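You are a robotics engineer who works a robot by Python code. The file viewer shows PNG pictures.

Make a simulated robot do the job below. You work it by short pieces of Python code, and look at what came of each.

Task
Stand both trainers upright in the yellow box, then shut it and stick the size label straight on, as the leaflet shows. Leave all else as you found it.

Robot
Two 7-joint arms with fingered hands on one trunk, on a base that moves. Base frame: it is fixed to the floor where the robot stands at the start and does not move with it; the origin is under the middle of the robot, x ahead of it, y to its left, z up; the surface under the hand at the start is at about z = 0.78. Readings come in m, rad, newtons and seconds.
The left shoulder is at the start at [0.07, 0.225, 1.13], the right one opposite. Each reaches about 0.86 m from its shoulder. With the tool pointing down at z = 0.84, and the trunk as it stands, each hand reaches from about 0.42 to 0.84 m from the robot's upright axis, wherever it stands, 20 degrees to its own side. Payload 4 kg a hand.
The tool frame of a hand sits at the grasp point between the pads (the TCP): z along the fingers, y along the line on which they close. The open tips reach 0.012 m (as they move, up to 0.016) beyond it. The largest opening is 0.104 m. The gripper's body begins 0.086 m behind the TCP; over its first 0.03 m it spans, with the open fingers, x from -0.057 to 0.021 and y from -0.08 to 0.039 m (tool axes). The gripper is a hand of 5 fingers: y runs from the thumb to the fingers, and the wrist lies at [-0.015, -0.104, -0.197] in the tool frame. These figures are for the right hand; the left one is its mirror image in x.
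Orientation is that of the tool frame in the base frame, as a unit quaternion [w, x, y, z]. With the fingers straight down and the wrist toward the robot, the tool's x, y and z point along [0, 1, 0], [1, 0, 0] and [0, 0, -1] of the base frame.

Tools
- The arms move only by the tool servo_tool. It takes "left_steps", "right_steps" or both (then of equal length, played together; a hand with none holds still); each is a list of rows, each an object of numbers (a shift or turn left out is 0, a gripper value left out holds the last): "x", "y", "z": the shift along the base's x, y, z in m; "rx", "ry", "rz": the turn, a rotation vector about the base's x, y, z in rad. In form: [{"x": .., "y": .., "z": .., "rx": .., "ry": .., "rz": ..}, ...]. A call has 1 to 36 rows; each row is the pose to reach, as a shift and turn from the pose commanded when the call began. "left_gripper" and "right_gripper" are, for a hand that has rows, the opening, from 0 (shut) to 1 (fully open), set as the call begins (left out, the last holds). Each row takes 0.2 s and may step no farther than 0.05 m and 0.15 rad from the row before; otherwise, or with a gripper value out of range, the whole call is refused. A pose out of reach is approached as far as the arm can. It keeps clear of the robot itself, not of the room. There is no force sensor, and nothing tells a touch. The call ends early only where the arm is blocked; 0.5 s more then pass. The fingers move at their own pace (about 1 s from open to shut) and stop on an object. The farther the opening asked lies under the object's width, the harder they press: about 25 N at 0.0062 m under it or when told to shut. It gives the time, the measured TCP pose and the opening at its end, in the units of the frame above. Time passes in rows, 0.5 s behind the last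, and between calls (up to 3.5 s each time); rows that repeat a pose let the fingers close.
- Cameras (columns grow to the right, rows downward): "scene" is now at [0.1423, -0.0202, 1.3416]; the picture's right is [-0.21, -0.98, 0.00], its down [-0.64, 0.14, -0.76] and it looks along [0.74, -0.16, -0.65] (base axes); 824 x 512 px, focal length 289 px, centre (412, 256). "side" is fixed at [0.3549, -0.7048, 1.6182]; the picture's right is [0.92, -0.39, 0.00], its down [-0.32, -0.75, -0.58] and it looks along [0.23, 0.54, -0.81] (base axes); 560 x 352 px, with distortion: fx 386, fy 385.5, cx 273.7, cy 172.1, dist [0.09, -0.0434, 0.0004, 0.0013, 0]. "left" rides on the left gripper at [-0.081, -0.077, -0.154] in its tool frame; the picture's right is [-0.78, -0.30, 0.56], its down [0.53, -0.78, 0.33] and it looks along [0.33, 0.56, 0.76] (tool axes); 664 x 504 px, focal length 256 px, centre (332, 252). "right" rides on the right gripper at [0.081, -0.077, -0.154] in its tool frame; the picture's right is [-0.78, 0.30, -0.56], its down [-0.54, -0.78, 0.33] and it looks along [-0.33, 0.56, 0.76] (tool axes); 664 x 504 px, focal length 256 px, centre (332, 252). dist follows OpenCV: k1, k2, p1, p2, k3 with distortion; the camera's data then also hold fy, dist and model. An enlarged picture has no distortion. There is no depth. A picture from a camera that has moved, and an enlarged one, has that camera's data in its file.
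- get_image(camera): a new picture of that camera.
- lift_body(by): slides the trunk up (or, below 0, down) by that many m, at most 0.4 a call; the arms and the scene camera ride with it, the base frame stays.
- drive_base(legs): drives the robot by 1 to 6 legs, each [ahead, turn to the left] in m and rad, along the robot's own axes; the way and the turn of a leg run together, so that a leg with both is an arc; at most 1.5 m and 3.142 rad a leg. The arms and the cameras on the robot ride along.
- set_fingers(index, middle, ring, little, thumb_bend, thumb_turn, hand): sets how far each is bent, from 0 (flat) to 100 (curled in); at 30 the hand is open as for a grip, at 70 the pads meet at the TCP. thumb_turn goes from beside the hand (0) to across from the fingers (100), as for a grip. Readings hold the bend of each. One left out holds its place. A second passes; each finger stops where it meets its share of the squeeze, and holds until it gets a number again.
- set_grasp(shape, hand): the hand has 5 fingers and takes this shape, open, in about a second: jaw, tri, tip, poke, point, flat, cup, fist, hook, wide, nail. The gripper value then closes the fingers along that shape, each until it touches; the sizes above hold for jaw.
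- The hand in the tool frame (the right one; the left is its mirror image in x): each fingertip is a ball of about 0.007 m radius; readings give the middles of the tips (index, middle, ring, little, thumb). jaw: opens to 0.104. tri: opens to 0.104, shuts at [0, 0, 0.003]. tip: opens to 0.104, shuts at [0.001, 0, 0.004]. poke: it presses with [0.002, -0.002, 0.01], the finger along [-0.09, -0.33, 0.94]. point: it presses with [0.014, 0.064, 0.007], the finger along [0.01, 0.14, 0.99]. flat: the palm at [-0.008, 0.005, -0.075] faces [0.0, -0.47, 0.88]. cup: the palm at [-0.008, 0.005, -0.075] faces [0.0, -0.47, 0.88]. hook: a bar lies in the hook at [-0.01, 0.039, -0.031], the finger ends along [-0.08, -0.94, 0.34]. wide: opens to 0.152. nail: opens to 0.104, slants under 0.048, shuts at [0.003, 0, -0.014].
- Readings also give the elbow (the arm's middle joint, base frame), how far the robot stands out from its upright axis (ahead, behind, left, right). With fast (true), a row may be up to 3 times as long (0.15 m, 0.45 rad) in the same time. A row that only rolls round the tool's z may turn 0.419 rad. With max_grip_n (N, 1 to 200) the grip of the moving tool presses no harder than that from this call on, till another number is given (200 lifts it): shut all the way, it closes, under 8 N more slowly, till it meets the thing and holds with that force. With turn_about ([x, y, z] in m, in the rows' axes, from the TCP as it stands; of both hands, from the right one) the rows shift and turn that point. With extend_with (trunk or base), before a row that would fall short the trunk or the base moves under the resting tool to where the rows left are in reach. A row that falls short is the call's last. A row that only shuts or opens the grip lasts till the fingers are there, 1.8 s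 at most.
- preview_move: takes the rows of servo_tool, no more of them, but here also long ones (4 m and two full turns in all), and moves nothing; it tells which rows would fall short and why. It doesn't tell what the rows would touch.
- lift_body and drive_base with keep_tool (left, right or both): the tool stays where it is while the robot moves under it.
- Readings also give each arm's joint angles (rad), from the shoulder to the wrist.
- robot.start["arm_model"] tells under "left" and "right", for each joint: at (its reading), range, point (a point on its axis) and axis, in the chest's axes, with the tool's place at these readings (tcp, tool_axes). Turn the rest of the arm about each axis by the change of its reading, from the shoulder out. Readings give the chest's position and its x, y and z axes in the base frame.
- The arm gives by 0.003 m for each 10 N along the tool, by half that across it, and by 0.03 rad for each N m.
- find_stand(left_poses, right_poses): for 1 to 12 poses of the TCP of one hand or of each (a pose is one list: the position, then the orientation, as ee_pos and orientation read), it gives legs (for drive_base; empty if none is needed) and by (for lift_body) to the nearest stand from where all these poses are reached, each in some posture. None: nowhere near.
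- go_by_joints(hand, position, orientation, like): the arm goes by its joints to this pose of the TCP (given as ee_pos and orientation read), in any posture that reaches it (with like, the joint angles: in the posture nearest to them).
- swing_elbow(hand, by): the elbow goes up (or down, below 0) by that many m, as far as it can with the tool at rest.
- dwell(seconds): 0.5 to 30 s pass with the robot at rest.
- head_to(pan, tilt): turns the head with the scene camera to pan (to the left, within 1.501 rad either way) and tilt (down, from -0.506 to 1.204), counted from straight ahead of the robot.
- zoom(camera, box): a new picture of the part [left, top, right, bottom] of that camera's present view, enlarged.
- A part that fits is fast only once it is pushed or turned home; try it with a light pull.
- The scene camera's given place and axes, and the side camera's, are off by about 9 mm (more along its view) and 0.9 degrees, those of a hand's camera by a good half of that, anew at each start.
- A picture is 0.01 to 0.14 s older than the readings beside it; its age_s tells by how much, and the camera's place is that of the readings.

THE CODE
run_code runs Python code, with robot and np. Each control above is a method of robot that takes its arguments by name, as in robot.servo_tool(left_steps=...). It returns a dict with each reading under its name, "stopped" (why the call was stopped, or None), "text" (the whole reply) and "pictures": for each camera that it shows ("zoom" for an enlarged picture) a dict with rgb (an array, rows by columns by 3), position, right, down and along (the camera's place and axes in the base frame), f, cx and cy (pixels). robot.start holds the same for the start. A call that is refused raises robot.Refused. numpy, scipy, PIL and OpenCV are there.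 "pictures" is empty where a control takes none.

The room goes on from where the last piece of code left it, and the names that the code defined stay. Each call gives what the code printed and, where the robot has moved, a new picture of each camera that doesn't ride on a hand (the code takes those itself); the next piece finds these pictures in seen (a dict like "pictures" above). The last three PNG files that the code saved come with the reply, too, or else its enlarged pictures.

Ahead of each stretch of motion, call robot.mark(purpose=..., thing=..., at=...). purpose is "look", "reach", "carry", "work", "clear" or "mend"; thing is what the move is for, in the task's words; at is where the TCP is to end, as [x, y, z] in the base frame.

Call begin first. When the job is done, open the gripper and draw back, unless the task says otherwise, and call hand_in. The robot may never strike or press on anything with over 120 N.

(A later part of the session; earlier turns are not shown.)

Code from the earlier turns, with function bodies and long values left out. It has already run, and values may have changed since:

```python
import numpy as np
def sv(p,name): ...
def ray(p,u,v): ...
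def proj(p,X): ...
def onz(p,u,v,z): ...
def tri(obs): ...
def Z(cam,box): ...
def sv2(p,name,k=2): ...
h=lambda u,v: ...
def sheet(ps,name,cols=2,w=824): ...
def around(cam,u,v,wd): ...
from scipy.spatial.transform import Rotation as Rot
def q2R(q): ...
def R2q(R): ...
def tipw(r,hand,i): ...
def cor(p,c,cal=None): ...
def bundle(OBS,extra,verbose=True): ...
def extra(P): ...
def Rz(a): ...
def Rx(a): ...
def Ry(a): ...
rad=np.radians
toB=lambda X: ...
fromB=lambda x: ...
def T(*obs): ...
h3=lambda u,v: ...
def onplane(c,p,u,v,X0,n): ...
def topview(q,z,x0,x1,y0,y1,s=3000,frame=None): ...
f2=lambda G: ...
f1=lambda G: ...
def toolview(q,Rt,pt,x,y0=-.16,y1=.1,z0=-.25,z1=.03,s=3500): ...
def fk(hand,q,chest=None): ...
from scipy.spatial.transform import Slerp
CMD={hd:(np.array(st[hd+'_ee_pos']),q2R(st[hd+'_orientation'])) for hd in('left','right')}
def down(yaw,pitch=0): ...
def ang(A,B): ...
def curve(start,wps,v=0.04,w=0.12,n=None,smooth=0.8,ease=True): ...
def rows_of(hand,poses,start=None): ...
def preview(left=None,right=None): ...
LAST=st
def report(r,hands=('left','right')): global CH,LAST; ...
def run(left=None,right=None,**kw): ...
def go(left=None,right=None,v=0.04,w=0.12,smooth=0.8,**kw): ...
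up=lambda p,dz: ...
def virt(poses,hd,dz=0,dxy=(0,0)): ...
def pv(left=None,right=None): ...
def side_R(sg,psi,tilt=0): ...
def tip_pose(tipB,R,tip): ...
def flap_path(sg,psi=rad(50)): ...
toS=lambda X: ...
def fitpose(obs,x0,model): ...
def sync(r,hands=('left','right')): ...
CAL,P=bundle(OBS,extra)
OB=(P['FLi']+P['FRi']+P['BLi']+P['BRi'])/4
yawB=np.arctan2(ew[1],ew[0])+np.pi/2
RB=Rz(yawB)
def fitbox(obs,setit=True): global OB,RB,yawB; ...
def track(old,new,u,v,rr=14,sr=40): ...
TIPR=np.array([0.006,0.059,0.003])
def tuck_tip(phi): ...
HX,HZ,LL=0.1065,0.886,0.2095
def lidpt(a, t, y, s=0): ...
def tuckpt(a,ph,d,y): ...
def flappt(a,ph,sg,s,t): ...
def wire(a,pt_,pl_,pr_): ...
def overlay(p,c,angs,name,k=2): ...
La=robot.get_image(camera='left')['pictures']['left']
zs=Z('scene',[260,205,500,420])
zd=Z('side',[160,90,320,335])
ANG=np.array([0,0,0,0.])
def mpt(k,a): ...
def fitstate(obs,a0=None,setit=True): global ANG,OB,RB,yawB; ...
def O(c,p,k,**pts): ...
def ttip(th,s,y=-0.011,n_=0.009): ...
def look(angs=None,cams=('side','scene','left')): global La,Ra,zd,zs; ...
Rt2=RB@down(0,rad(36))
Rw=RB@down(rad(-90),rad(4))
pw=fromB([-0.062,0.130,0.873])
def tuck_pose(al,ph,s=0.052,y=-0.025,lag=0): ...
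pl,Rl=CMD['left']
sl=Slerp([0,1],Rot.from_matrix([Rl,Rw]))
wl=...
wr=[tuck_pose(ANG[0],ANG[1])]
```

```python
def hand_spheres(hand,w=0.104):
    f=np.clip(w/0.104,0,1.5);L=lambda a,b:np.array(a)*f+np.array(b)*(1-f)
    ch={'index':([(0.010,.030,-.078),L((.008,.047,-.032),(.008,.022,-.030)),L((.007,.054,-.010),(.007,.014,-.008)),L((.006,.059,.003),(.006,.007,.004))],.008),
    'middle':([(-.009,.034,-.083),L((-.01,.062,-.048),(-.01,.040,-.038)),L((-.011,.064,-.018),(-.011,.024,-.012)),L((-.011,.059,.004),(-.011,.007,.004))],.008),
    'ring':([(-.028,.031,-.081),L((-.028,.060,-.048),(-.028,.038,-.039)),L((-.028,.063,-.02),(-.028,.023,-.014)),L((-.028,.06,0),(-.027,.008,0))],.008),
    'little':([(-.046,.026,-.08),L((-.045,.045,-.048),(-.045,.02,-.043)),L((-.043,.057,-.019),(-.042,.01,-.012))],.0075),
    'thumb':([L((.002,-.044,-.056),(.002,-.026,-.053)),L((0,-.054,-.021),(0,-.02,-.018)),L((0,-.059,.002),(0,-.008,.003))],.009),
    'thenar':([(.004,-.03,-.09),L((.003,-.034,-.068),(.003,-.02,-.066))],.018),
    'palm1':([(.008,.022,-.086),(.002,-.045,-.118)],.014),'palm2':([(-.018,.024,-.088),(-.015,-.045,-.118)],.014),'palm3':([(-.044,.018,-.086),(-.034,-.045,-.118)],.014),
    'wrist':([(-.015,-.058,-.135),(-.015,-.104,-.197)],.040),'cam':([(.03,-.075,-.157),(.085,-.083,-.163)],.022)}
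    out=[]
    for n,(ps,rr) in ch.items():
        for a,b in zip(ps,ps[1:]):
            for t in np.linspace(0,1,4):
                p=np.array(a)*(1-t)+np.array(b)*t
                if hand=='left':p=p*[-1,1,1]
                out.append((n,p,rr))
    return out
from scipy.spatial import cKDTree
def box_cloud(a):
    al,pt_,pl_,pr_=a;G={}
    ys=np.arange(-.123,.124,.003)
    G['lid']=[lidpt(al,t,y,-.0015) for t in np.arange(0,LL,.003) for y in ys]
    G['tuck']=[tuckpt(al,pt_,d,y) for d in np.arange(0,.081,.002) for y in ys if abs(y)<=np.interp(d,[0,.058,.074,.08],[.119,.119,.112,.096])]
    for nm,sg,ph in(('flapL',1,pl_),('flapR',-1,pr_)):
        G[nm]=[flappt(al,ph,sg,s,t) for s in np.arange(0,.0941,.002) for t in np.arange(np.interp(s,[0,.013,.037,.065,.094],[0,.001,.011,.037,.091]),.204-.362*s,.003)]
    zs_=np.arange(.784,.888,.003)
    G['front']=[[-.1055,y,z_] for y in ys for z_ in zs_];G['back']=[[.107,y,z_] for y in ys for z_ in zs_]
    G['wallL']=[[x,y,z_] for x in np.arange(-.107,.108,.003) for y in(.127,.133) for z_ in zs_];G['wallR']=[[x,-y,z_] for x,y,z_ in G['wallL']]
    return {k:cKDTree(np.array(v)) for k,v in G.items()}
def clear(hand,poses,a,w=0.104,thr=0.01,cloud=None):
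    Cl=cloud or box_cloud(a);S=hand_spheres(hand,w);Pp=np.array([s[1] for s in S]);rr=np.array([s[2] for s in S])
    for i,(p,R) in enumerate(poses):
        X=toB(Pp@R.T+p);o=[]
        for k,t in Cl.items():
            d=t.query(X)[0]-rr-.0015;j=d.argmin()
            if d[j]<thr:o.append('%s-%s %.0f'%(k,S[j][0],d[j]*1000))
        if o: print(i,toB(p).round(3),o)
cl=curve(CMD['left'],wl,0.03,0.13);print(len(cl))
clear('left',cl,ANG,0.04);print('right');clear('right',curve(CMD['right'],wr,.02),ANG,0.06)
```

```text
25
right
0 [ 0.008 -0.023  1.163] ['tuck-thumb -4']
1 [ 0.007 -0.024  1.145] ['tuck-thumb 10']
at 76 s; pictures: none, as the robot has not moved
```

```python
robot.mark(purpose='mend',thing='yellow box wall and front flap',at=pw.tolist())
cr=curve(CMD['right'],wr,.012);cr=[CMD['right']]*(len(cl)-len(cr))+cr
r=run(left=cl,right=cr,left_gripper=0.38)
La=robot.get_image(camera='left')['pictures']['left'];overlay(La,'left',np.degrees(ANG),'a.png')
Ra=robot.get_image(camera='right')['pictures']['right'];overlay(Ra,'right',np.degrees(ANG),'b.png')
if r['stopped'] is None and np.linalg.norm(np.array(r['left_ee_pos'])-pw)<0.004:
    r=run(left=[CMD['left']],right=[CMD['right']],left_gripper=0,right_gripper=0,max_grip_n=22)
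    print(r['left_fingertips'],r['right_fingertips'])
zd=Z('side',[160,90,320,335]);overlay(zd,'side',np.degrees(ANG),'c.png',3)
```

```text
t 81.9 stopped None chest [0.0023, -0.0004, 1.2301]
left [ 0.5146 -0.201   0.8721] box [-0.0632  0.1284  0.8721] err mm [-1.9 -0.5 -0.9] ang 0.001 w 0.0399 q [1.021, 0.51, -1.161, 1.264, -1.396, 1.227, 1.932] elb [0.4678, 0.1618, 1.0839]
right [ 0.4707 -0.3629  1.1215] box [ 0.0055 -0.0246  1.1215] err mm [ 0.   0.5 -0.2] ang 0.001 w 0.1028 q [1.14, 0.489, -1.283, 2.121, -0.209, -1.733, 1.33] elb [0.121, -0.4851, 1.1105]
t 86.4 stopped None chest [0.002, -0.0004, 1.2301]
left [ 0.5142 -0.201   0.8723] box [-0.0635  0.1282  0.8723] err mm [-2.3 -0.5 -0.7] ang 0.006 w 0.0034 q [1.023, 0.508, -1.161, 1.262, -1.396, 1.23, 1.929] elb [0.4681, 0.1616, 1.0832]
right [ 0.469  -0.3636  1.1226] box [ 0.0046 -0.0262  1.1226] err mm [-1.7 -0.2  0.9] ang 0.005 w 0.0204 q [1.141, 0.49, -1.283, 2.121, -0.208, -1.731, 1.328] elb [0.1229, -0.4858, 1.1134]
[[-0.0038, 0.0076, 0.0039], [0.0108, 0.0083, 0.0044], [0.0278, 0.0081, 0.0], [0.043, 0.0068, -0.0114], [-0.0001, -0.0103, 0.0031]] [[0.0045, 0.0297, 0.0048], [-0.0102, 0.0011, 0.0034], [-0.0265, 0.0191, -0.0002], [-0.0423, 0.0554, -0.0179], [0.0026, -0.0097, 0.0005]]
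at 86 s; pictures: scene, side, a.png, b.png, c.png
```

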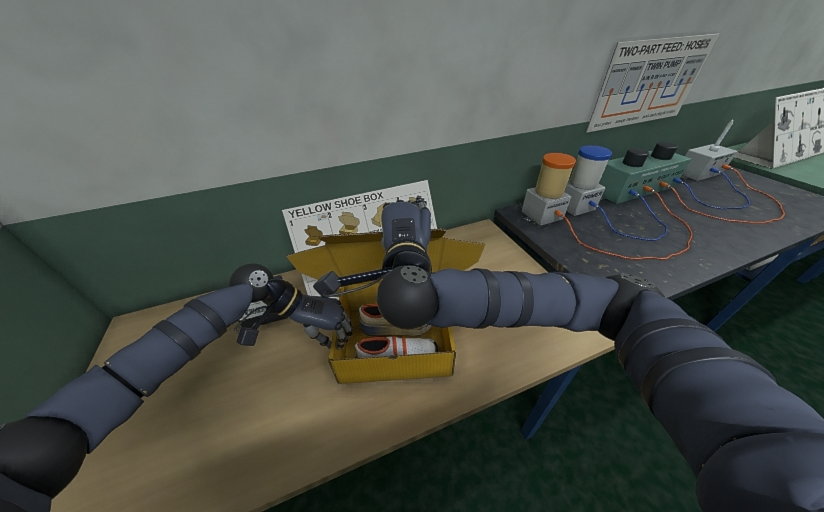

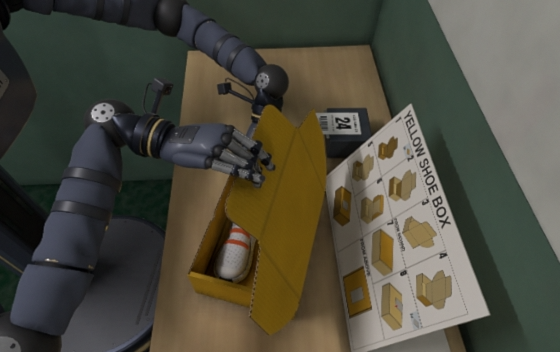

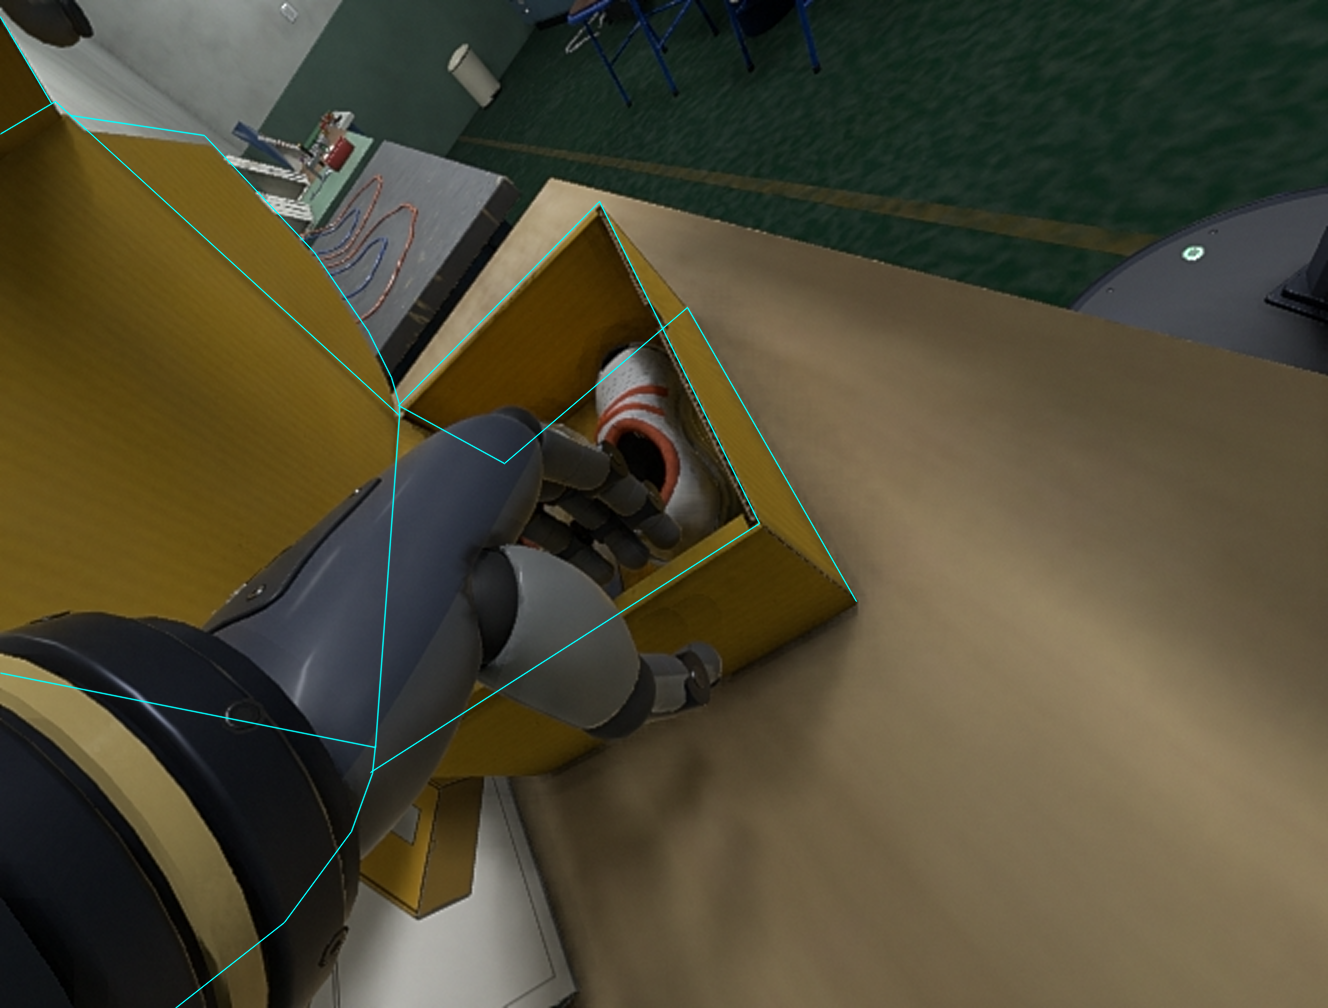

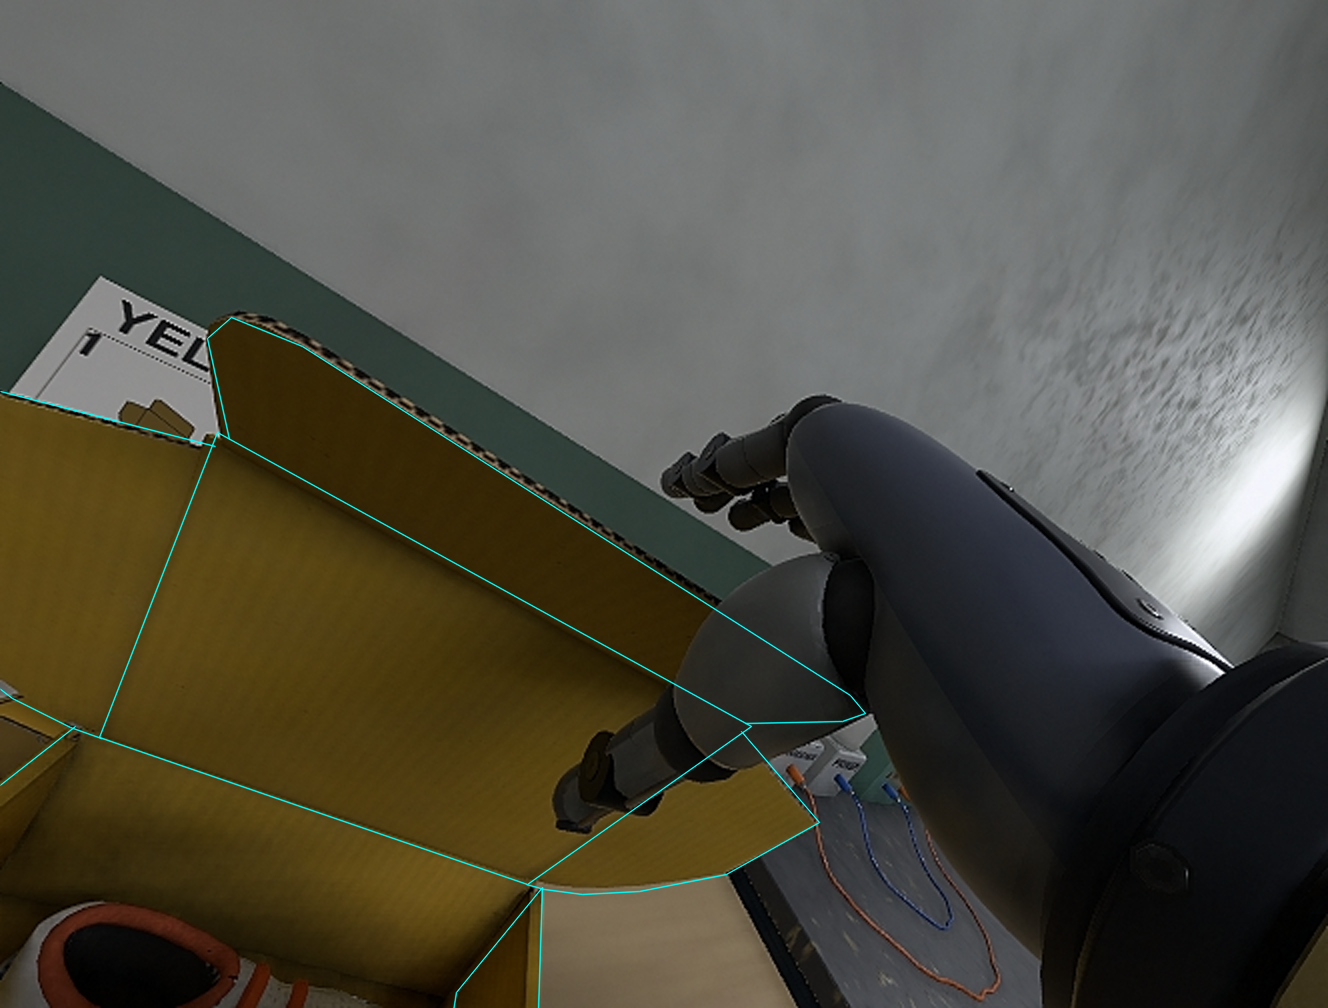

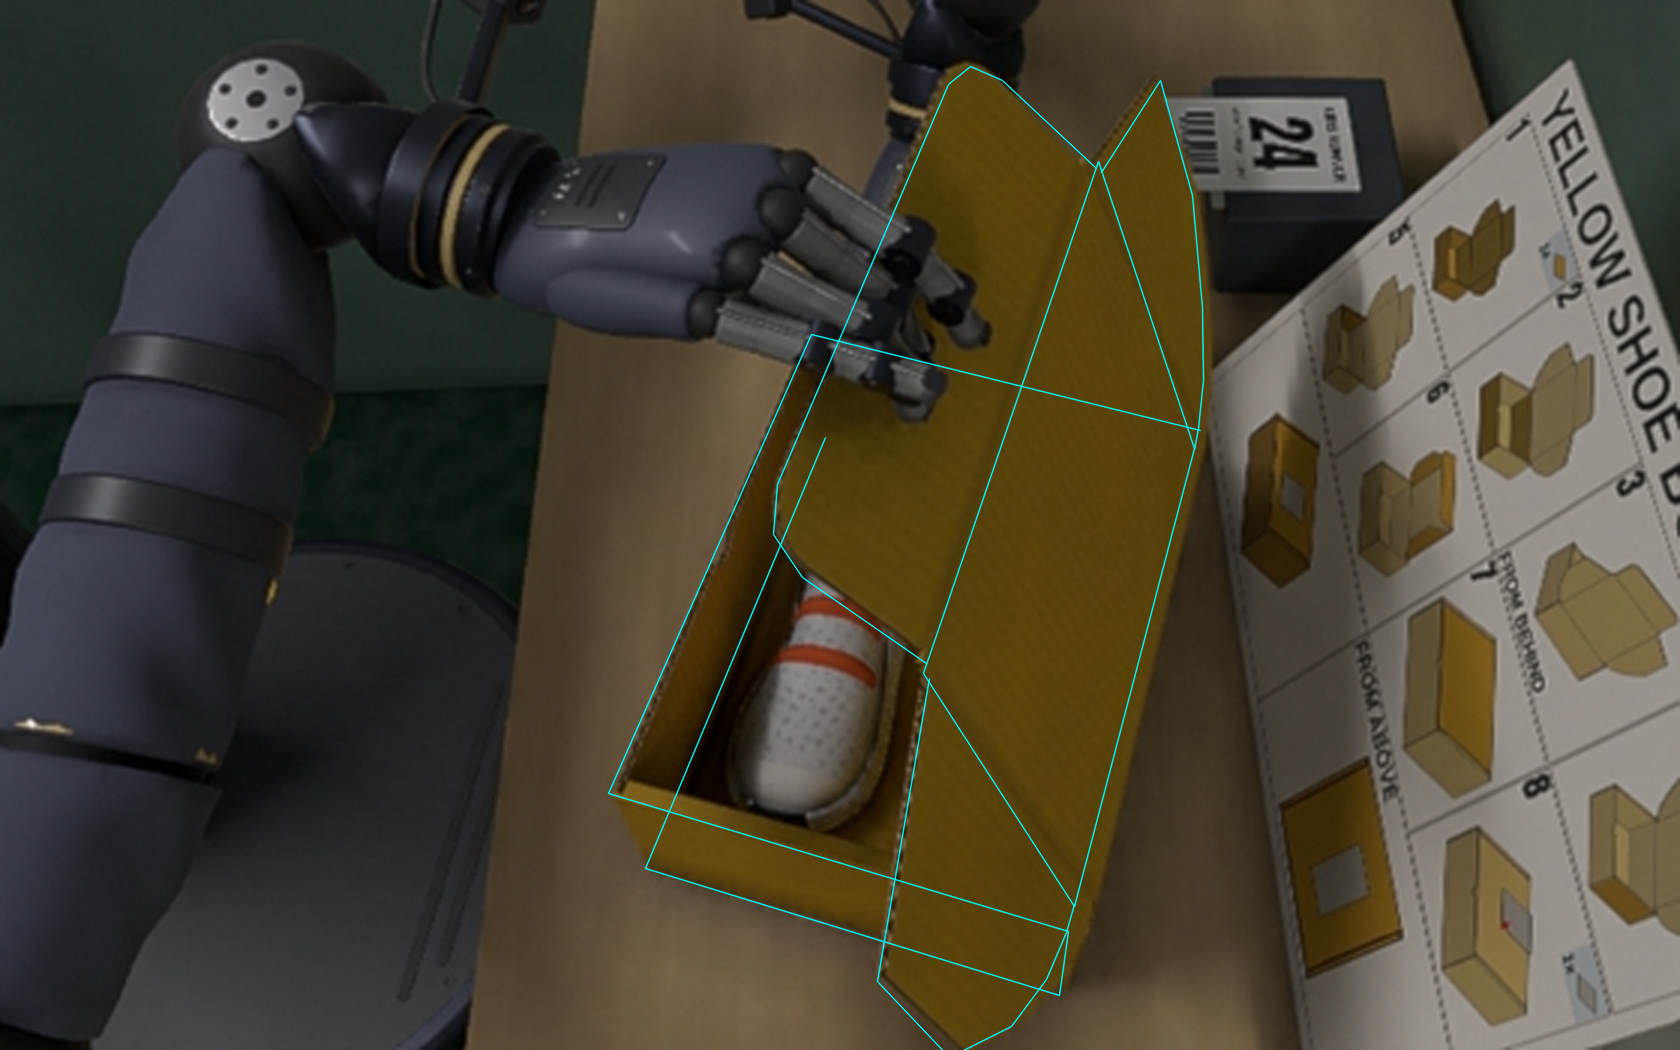

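```python
g=robot.get_image(camera='right');print(g['text']);print(r['right_bend'],r['left_bend'])
Ra=Z('right',[230,170,480,420]);sv2(Ra,'a.png')
z=Z('side',[190,105,300,200]);sv2(z,'b.png')
```

```text
taken
[53.0, 71.0, 61.0, 32.0, 62.0, 100.0] [70.0, 70.0, 70.0, 71.0, 67.0, 100.0]
at 86 s; pictures: a.png, b.png
```

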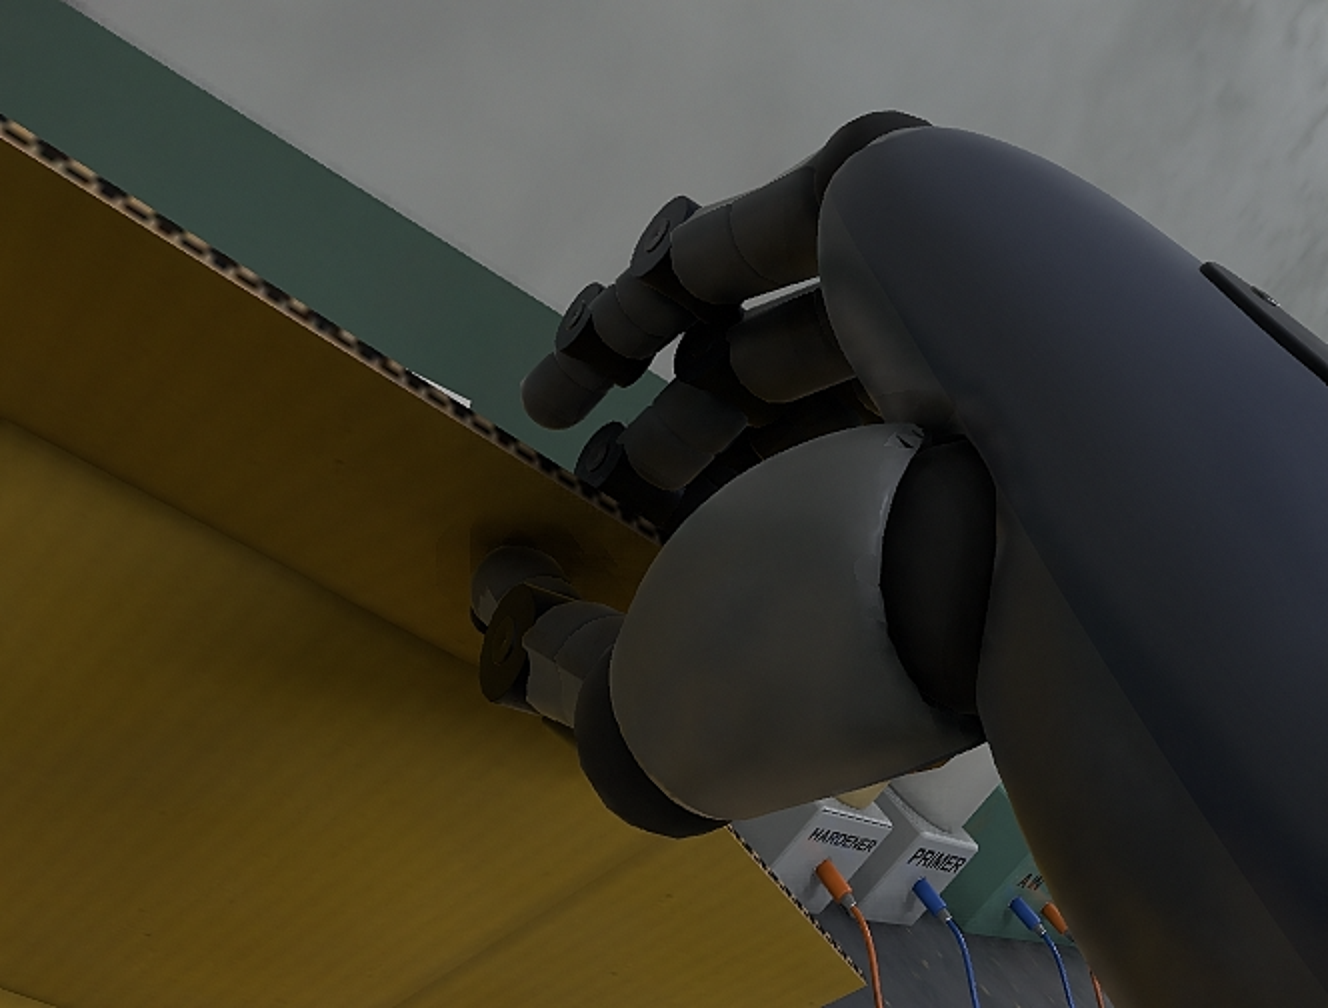

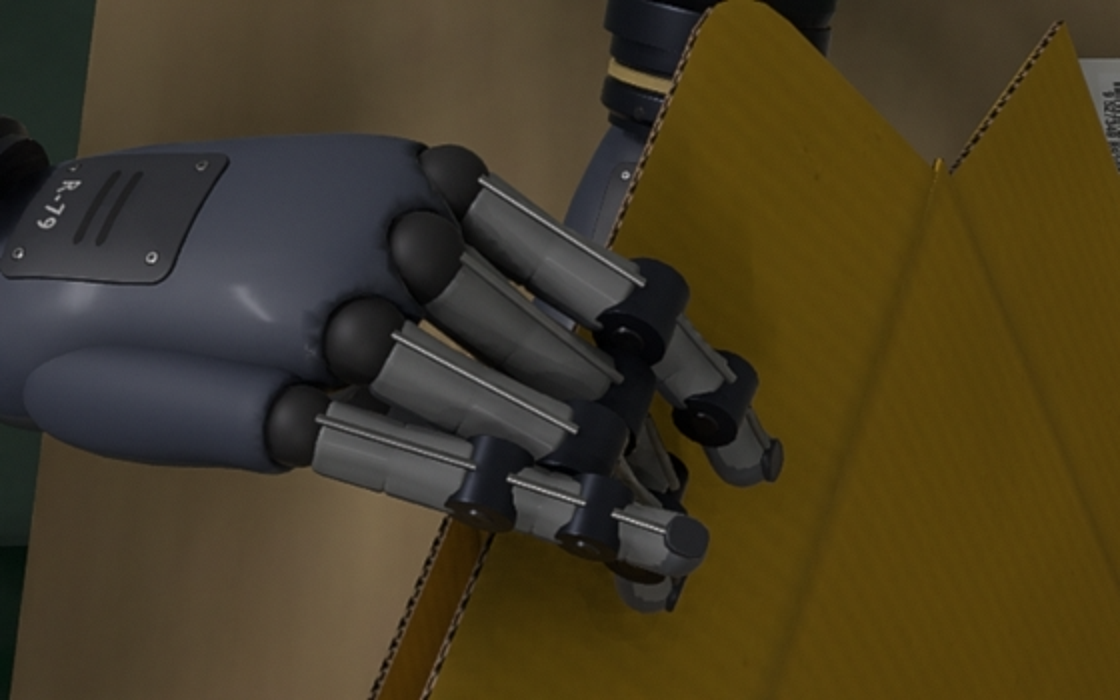

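```python
robot.mark(purpose='work',thing='front flap of the yellow box',at=tuck_pose(rad(-23),rad(101))[0].tolist())
r=robot.set_fingers(hand='right',index=72,middle=72,ring=69,thumb_bend=72);report(r,['right']);print(r['right_fingertips'],r['right_bend'])
a0,b0=np.degrees(ANG[:2])
fs=(1-np.cos(np.linspace(0,np.pi,13)[1:]))/2*0.5+np.linspace(0,1,13)[1:]*0.5
rows=[tuck_pose(rad(a0+(-23-a0)*f),rad(b0+(101-b0)*f),y=-0.025) for f in fs]
if r['right_gripper_width']<0.008:
    r=run(right=rows);print(r['right_fingertips'],r['right_bend'],r['left_fingertips'])
    look([-23,101,0,0],cams=('side','scene','left'))
```

```text
t 87.7 stopped None chest [0.0023, -0.0002, 1.2301]
right [ 0.4695 -0.3633  1.1223] box [ 0.0048 -0.0257  1.1223] err mm [-1.2  0.1  0.6] ang 0.002 w 0.0008 q [1.141, 0.49, -1.283, 2.121, -0.208, -1.733, 1.33] elb [0.1194, -0.4878, 1.1099]
[[0.0056, 0.0035, 0.0031], [-0.009, 0.0105, 0.0028], [-0.027, 0.0079, 0.0004], [-0.0423, 0.0554, -0.0179], [-0.0017, -0.0092, 0.0026]] [71.0, 68.0, 70.0, 32.0, 69.0, 100.0]
t 90.6 stopped None chest [-0.0, 0.001, 1.2321]
right [ 0.5728 -0.4459  1.093 ] box [ 0.137  -0.0241  1.093 ] err mm [0.2 1.  3.3] ang 0.009 w 0.0004 q [1.093, 0.429, -1.504, 1.484, -0.923, -1.351, 1.862] elb [0.1292, -0.4712, 1.0923]
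[[0.0065, 0.0098, 0.0037], [-0.008, 0.011, 0.0026], [-0.0289, 0.0101, 0.0016], [-0.0423, 0.0554, -0.0179], [0.0002, -0.0029, 0.0018]] [68.0, 68.0, 67.0, 32.0, 72.0, 100.0] [[-0.0038, 0.0076, 0.0039], [0.0108, 0.0083, 0.0044], [0.0283, 0.0085, 0.0011], [0.043, 0.0068, -0.0114], [-0.0001, -0.0103, 0.0031]]
at 91 s; pictures: scene, side, a.png, b.png, c.png
```

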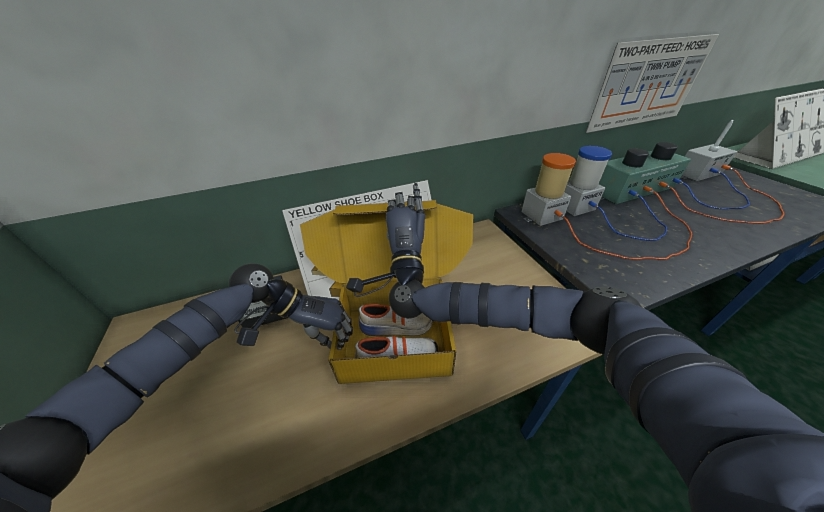

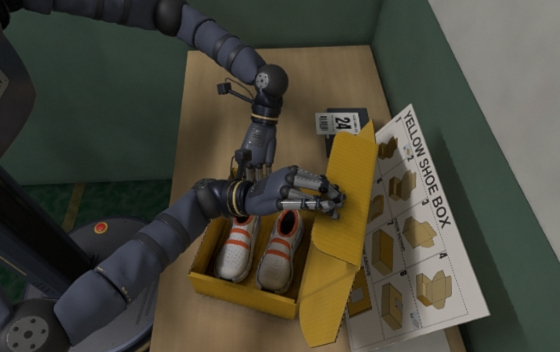

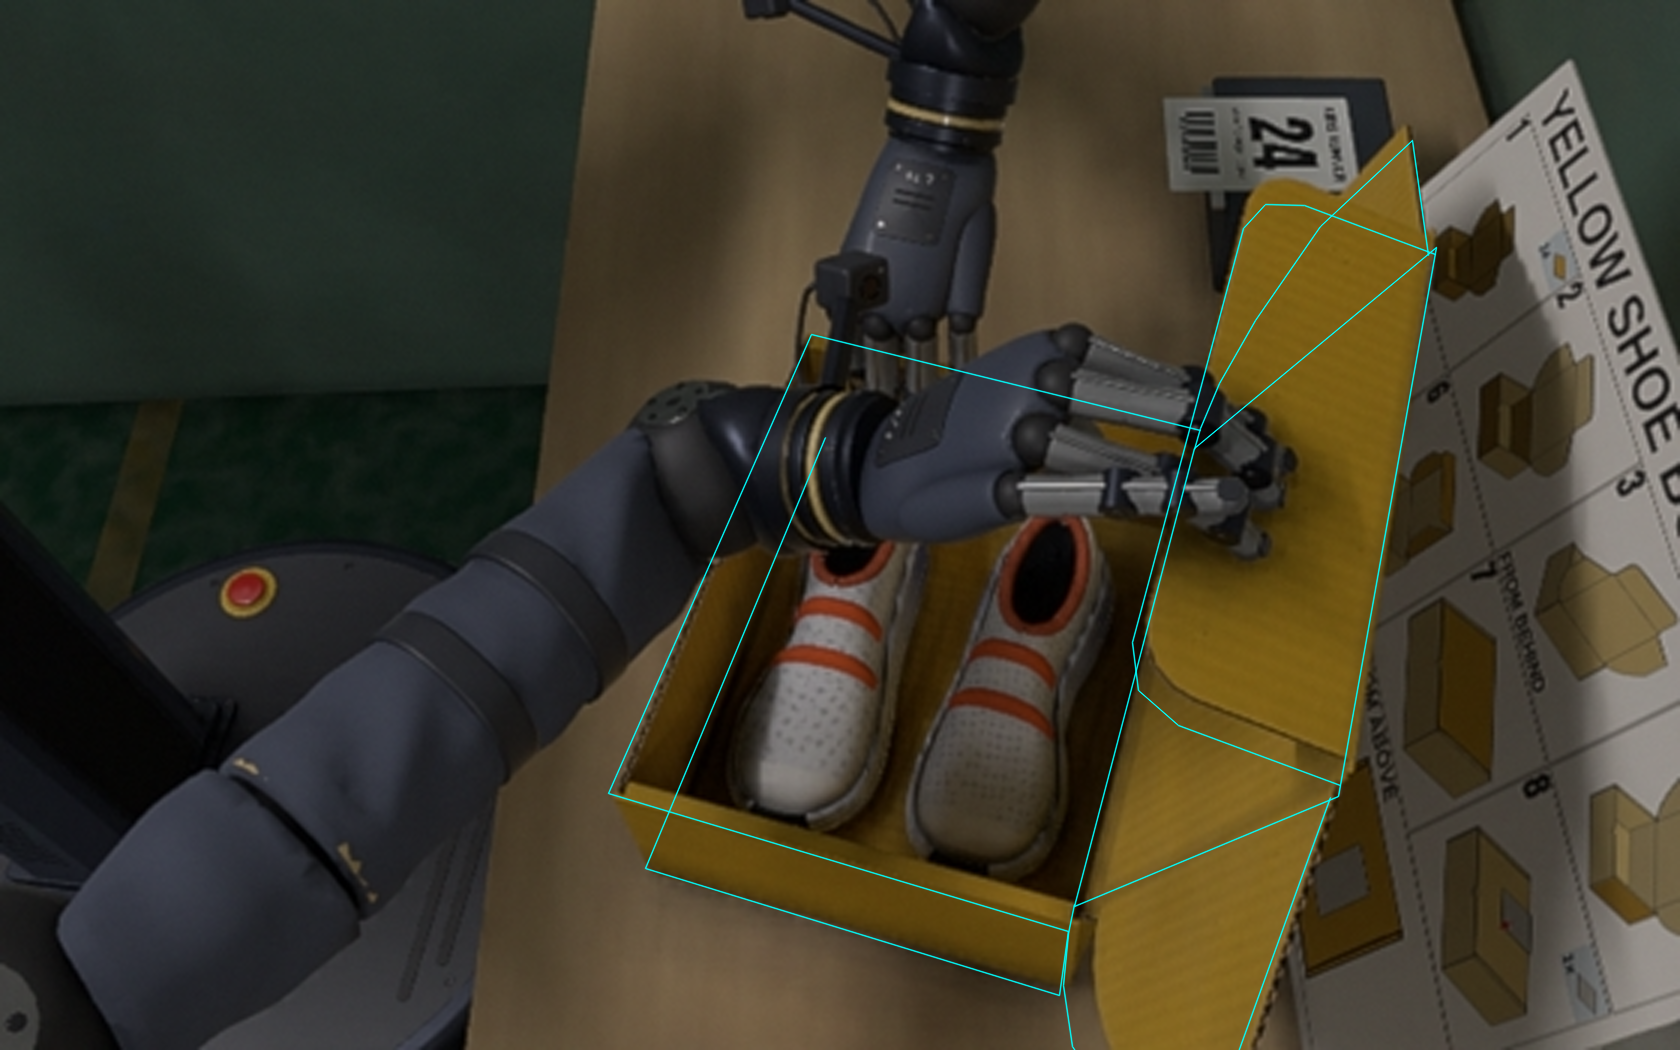

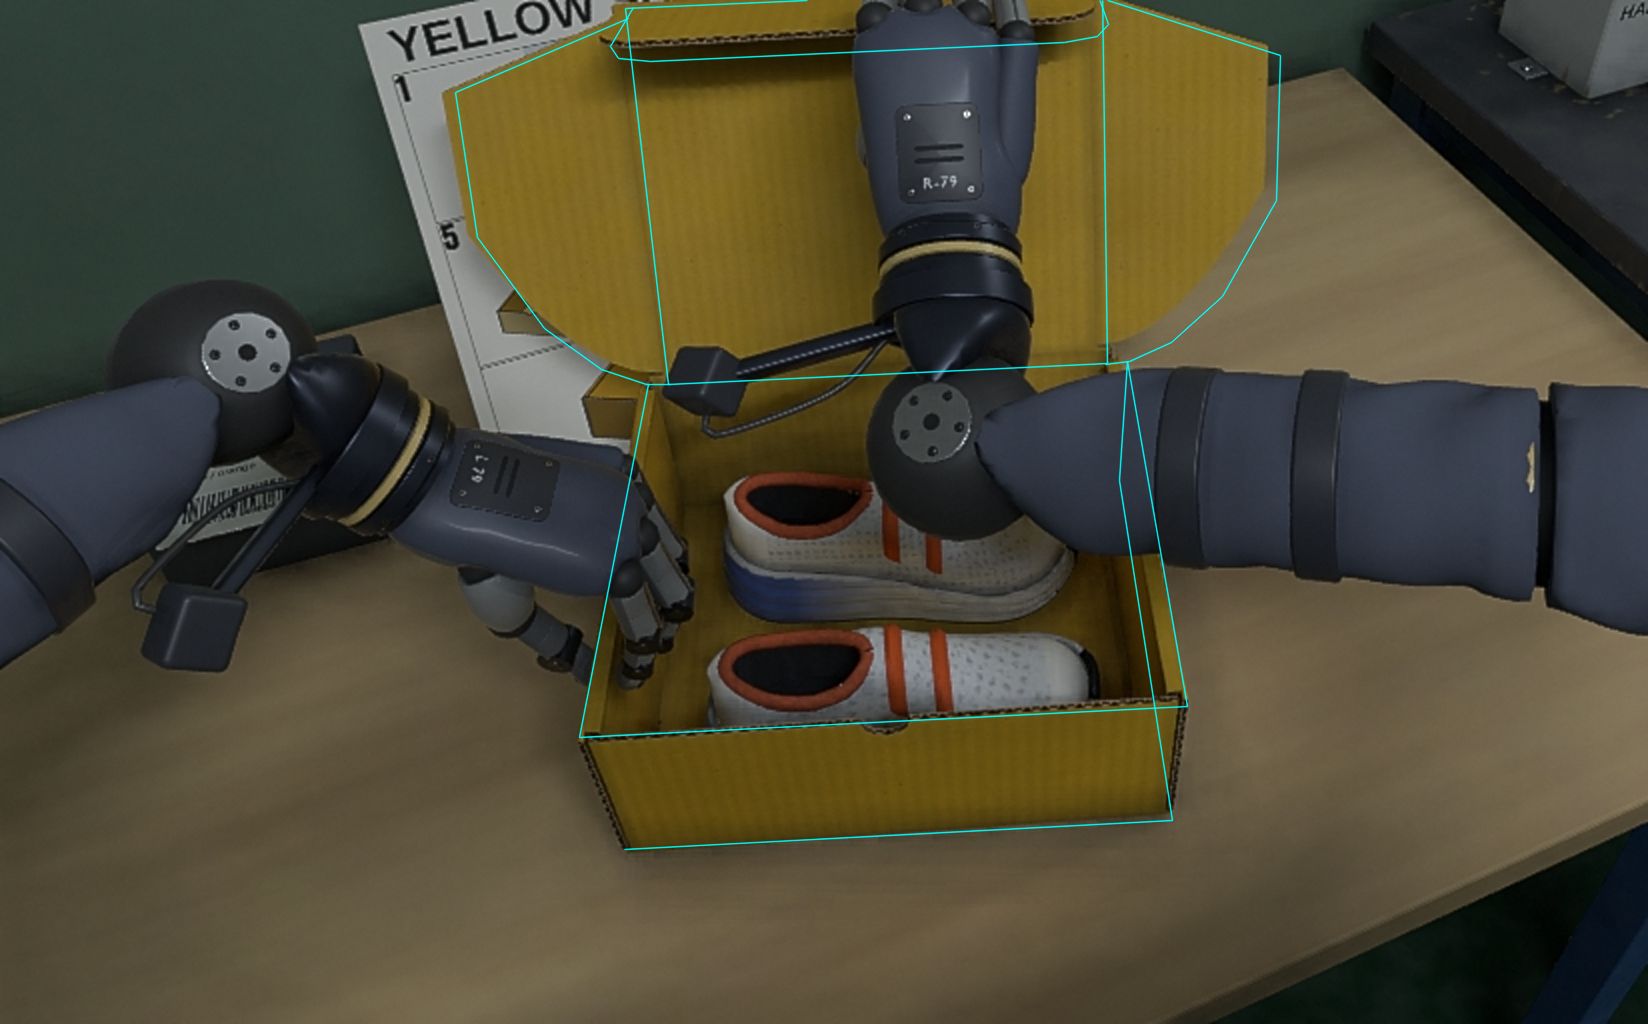

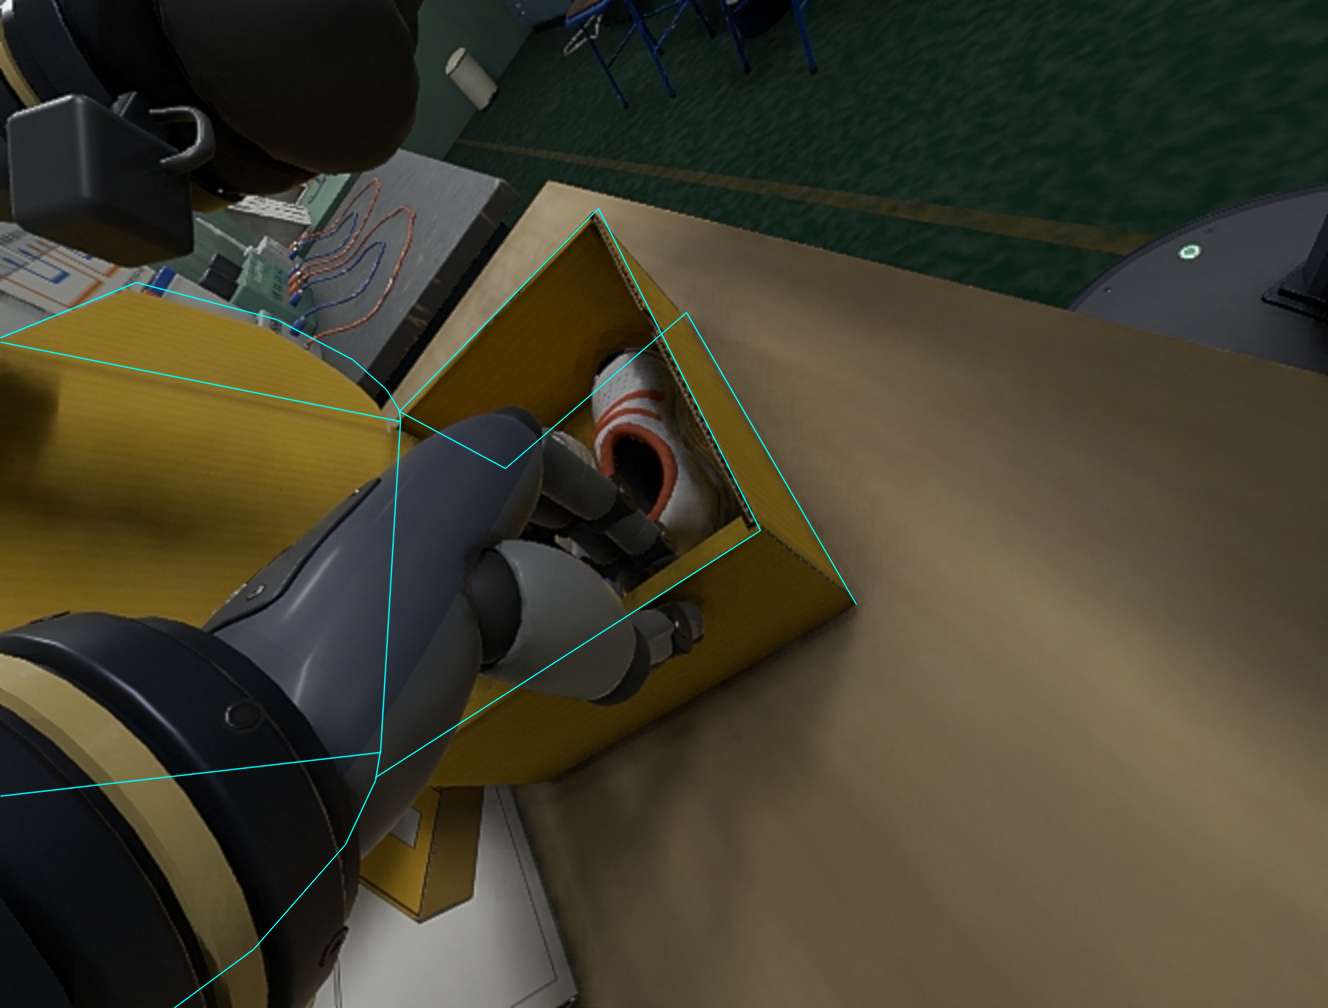

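```python
fitstate(O('scene',zs,2,FRo=(1186,703),FRB=(1170,814),FLo=(580,741),fLt=(443,93),fLl=(466,232),fRt=(1267,46),fRl=(1264,190),tuck=(750,38))
 +O('side',zd,3,FRo=(609,793),FRB=(646,868),fLt=(1408,126),lidR=(1340,762),tuck=(1207,400)),[-21,96,0,0])
OBn=np.array([0.445,-0.305,0]);yawn=rad(-30)
OBo,yawo=OB.copy(),yawB
def boxmove(pose,f):
    o=OBo+(OBn-OBo)*f;dR=Rz((yawn-yawo)*f)
    return (o+dR@(pose[0]-OBo),dR@pose[1])
pr0=CMD['right'];t0=tuck_pose(rad(-23),rad(101));t1=tuck_pose(rad(-5),rad(82))
fs=(1-np.cos(np.linspace(0,np.pi,9)[1:]))/2
rr_=[];ll_=[]
for f in fs:
    t=tuck_pose(rad(-23+18*f),rad(101-19*f));rr_.append(boxmove((t[0]+pr0[0]-t0[0],t[1]@t0[1].T@pr0[1]),f));ll_.append(boxmove(CMD['left'],f))
r=pv(left=ll_,right=rr_)
if 'every row' in r['text']:
    robot.mark(purpose='mend',thing='yellow box',at=ll_[-1][0].tolist())
    r=run(left=ll_,right=rr_)
    OB,yawB=OBn.copy(),yawn;RB=Rz(yawB)
    robot.mark(purpose='clear',thing='yellow box',at=ll_[-1][0].tolist())
    r=run(left=[CMD['left']],right=[CMD['right']],left_gripper=0.38,right_gripper=0.6)
    print(r['right_fingertips'],r['left_fingertips'])
    look([-2,77,0,0],cams=('side','scene','right'))
```

```text
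res [ 0.6  0.8  0.1 -0.3  1.5 -0.3 -0.7 -1.1 -1.2 -4.4  0.8 -1.8  0.6 -1.2  0.4 -1.8  0.2 -2.5 -0.6  0.7 -2.5 -0.7 -7.  -2.4]
shift [0.0001 0.0022 0.    ] OB [ 0.4835 -0.3388] yaw -38.6 lid,tuck,L,R [-22.7  93.9  -0.1  -5.9]
    every row is in reach
t 92.7 stopped None chest [-0.0006, -0.0007, 1.2289]
left [ 0.4564 -0.1663  0.8741] box [-0.1288  0.1179  0.8741] err mm [-0.5 -2.9  1.1] ang 0.007 w 0.0032 q [0.922, 0.707, -1.183, 1.672, -1.525, 1.044, 2.265] elb [0.456, 0.2289, 1.0774]
right [ 0.4955 -0.3646  1.1079] box [ 0.0254 -0.0127  1.1079] err mm [1.2 2.2 1.5] ang 0.01 w 0.0 q [1.049, 0.564, -1.552, 1.932, -0.941, -1.452, 1.707] elb [0.0885, -0.4948, 1.0863]
t 94.3 stopped None chest [-0.0005, -0.0007, 1.2288]
left [ 0.457  -0.1636  0.8726] box [-0.0603  0.1285  0.8726] err mm [ 0.1 -0.2 -0.4] ang 0.004 w 0.0388 q [0.918, 0.712, -1.183, 1.674, -1.525, 1.042, 2.271] elb [0.4558, 0.2312, 1.0767]
right [ 0.4948 -0.3672  1.1065] box [ 0.0742 -0.029   1.1065] err mm [ 0.5 -0.4  0.1] ang 0.008 w 0.0642 q [1.047, 0.564, -1.552, 1.932, -0.941, -1.457, 1.709] elb [0.0885, -0.4929, 1.0848]
[[0.0056, 0.0396, 0.0033], [-0.011, 0.0391, 0.0044], [-0.0273, 0.0393, 0.0006], [-0.0425, 0.0531, -0.0173], [-0.0004, -0.0401, 0.0032]] [[-0.0059, 0.0268, 0.0038], [0.0113, 0.027, 0.0036], [0.0283, 0.0266, 0.0005], [0.0433, 0.03, -0.0129], [-0.0001, -0.0276, 0.0038]]
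at 94 s; pictures: scene, side, a.png, b.png, c.png
```

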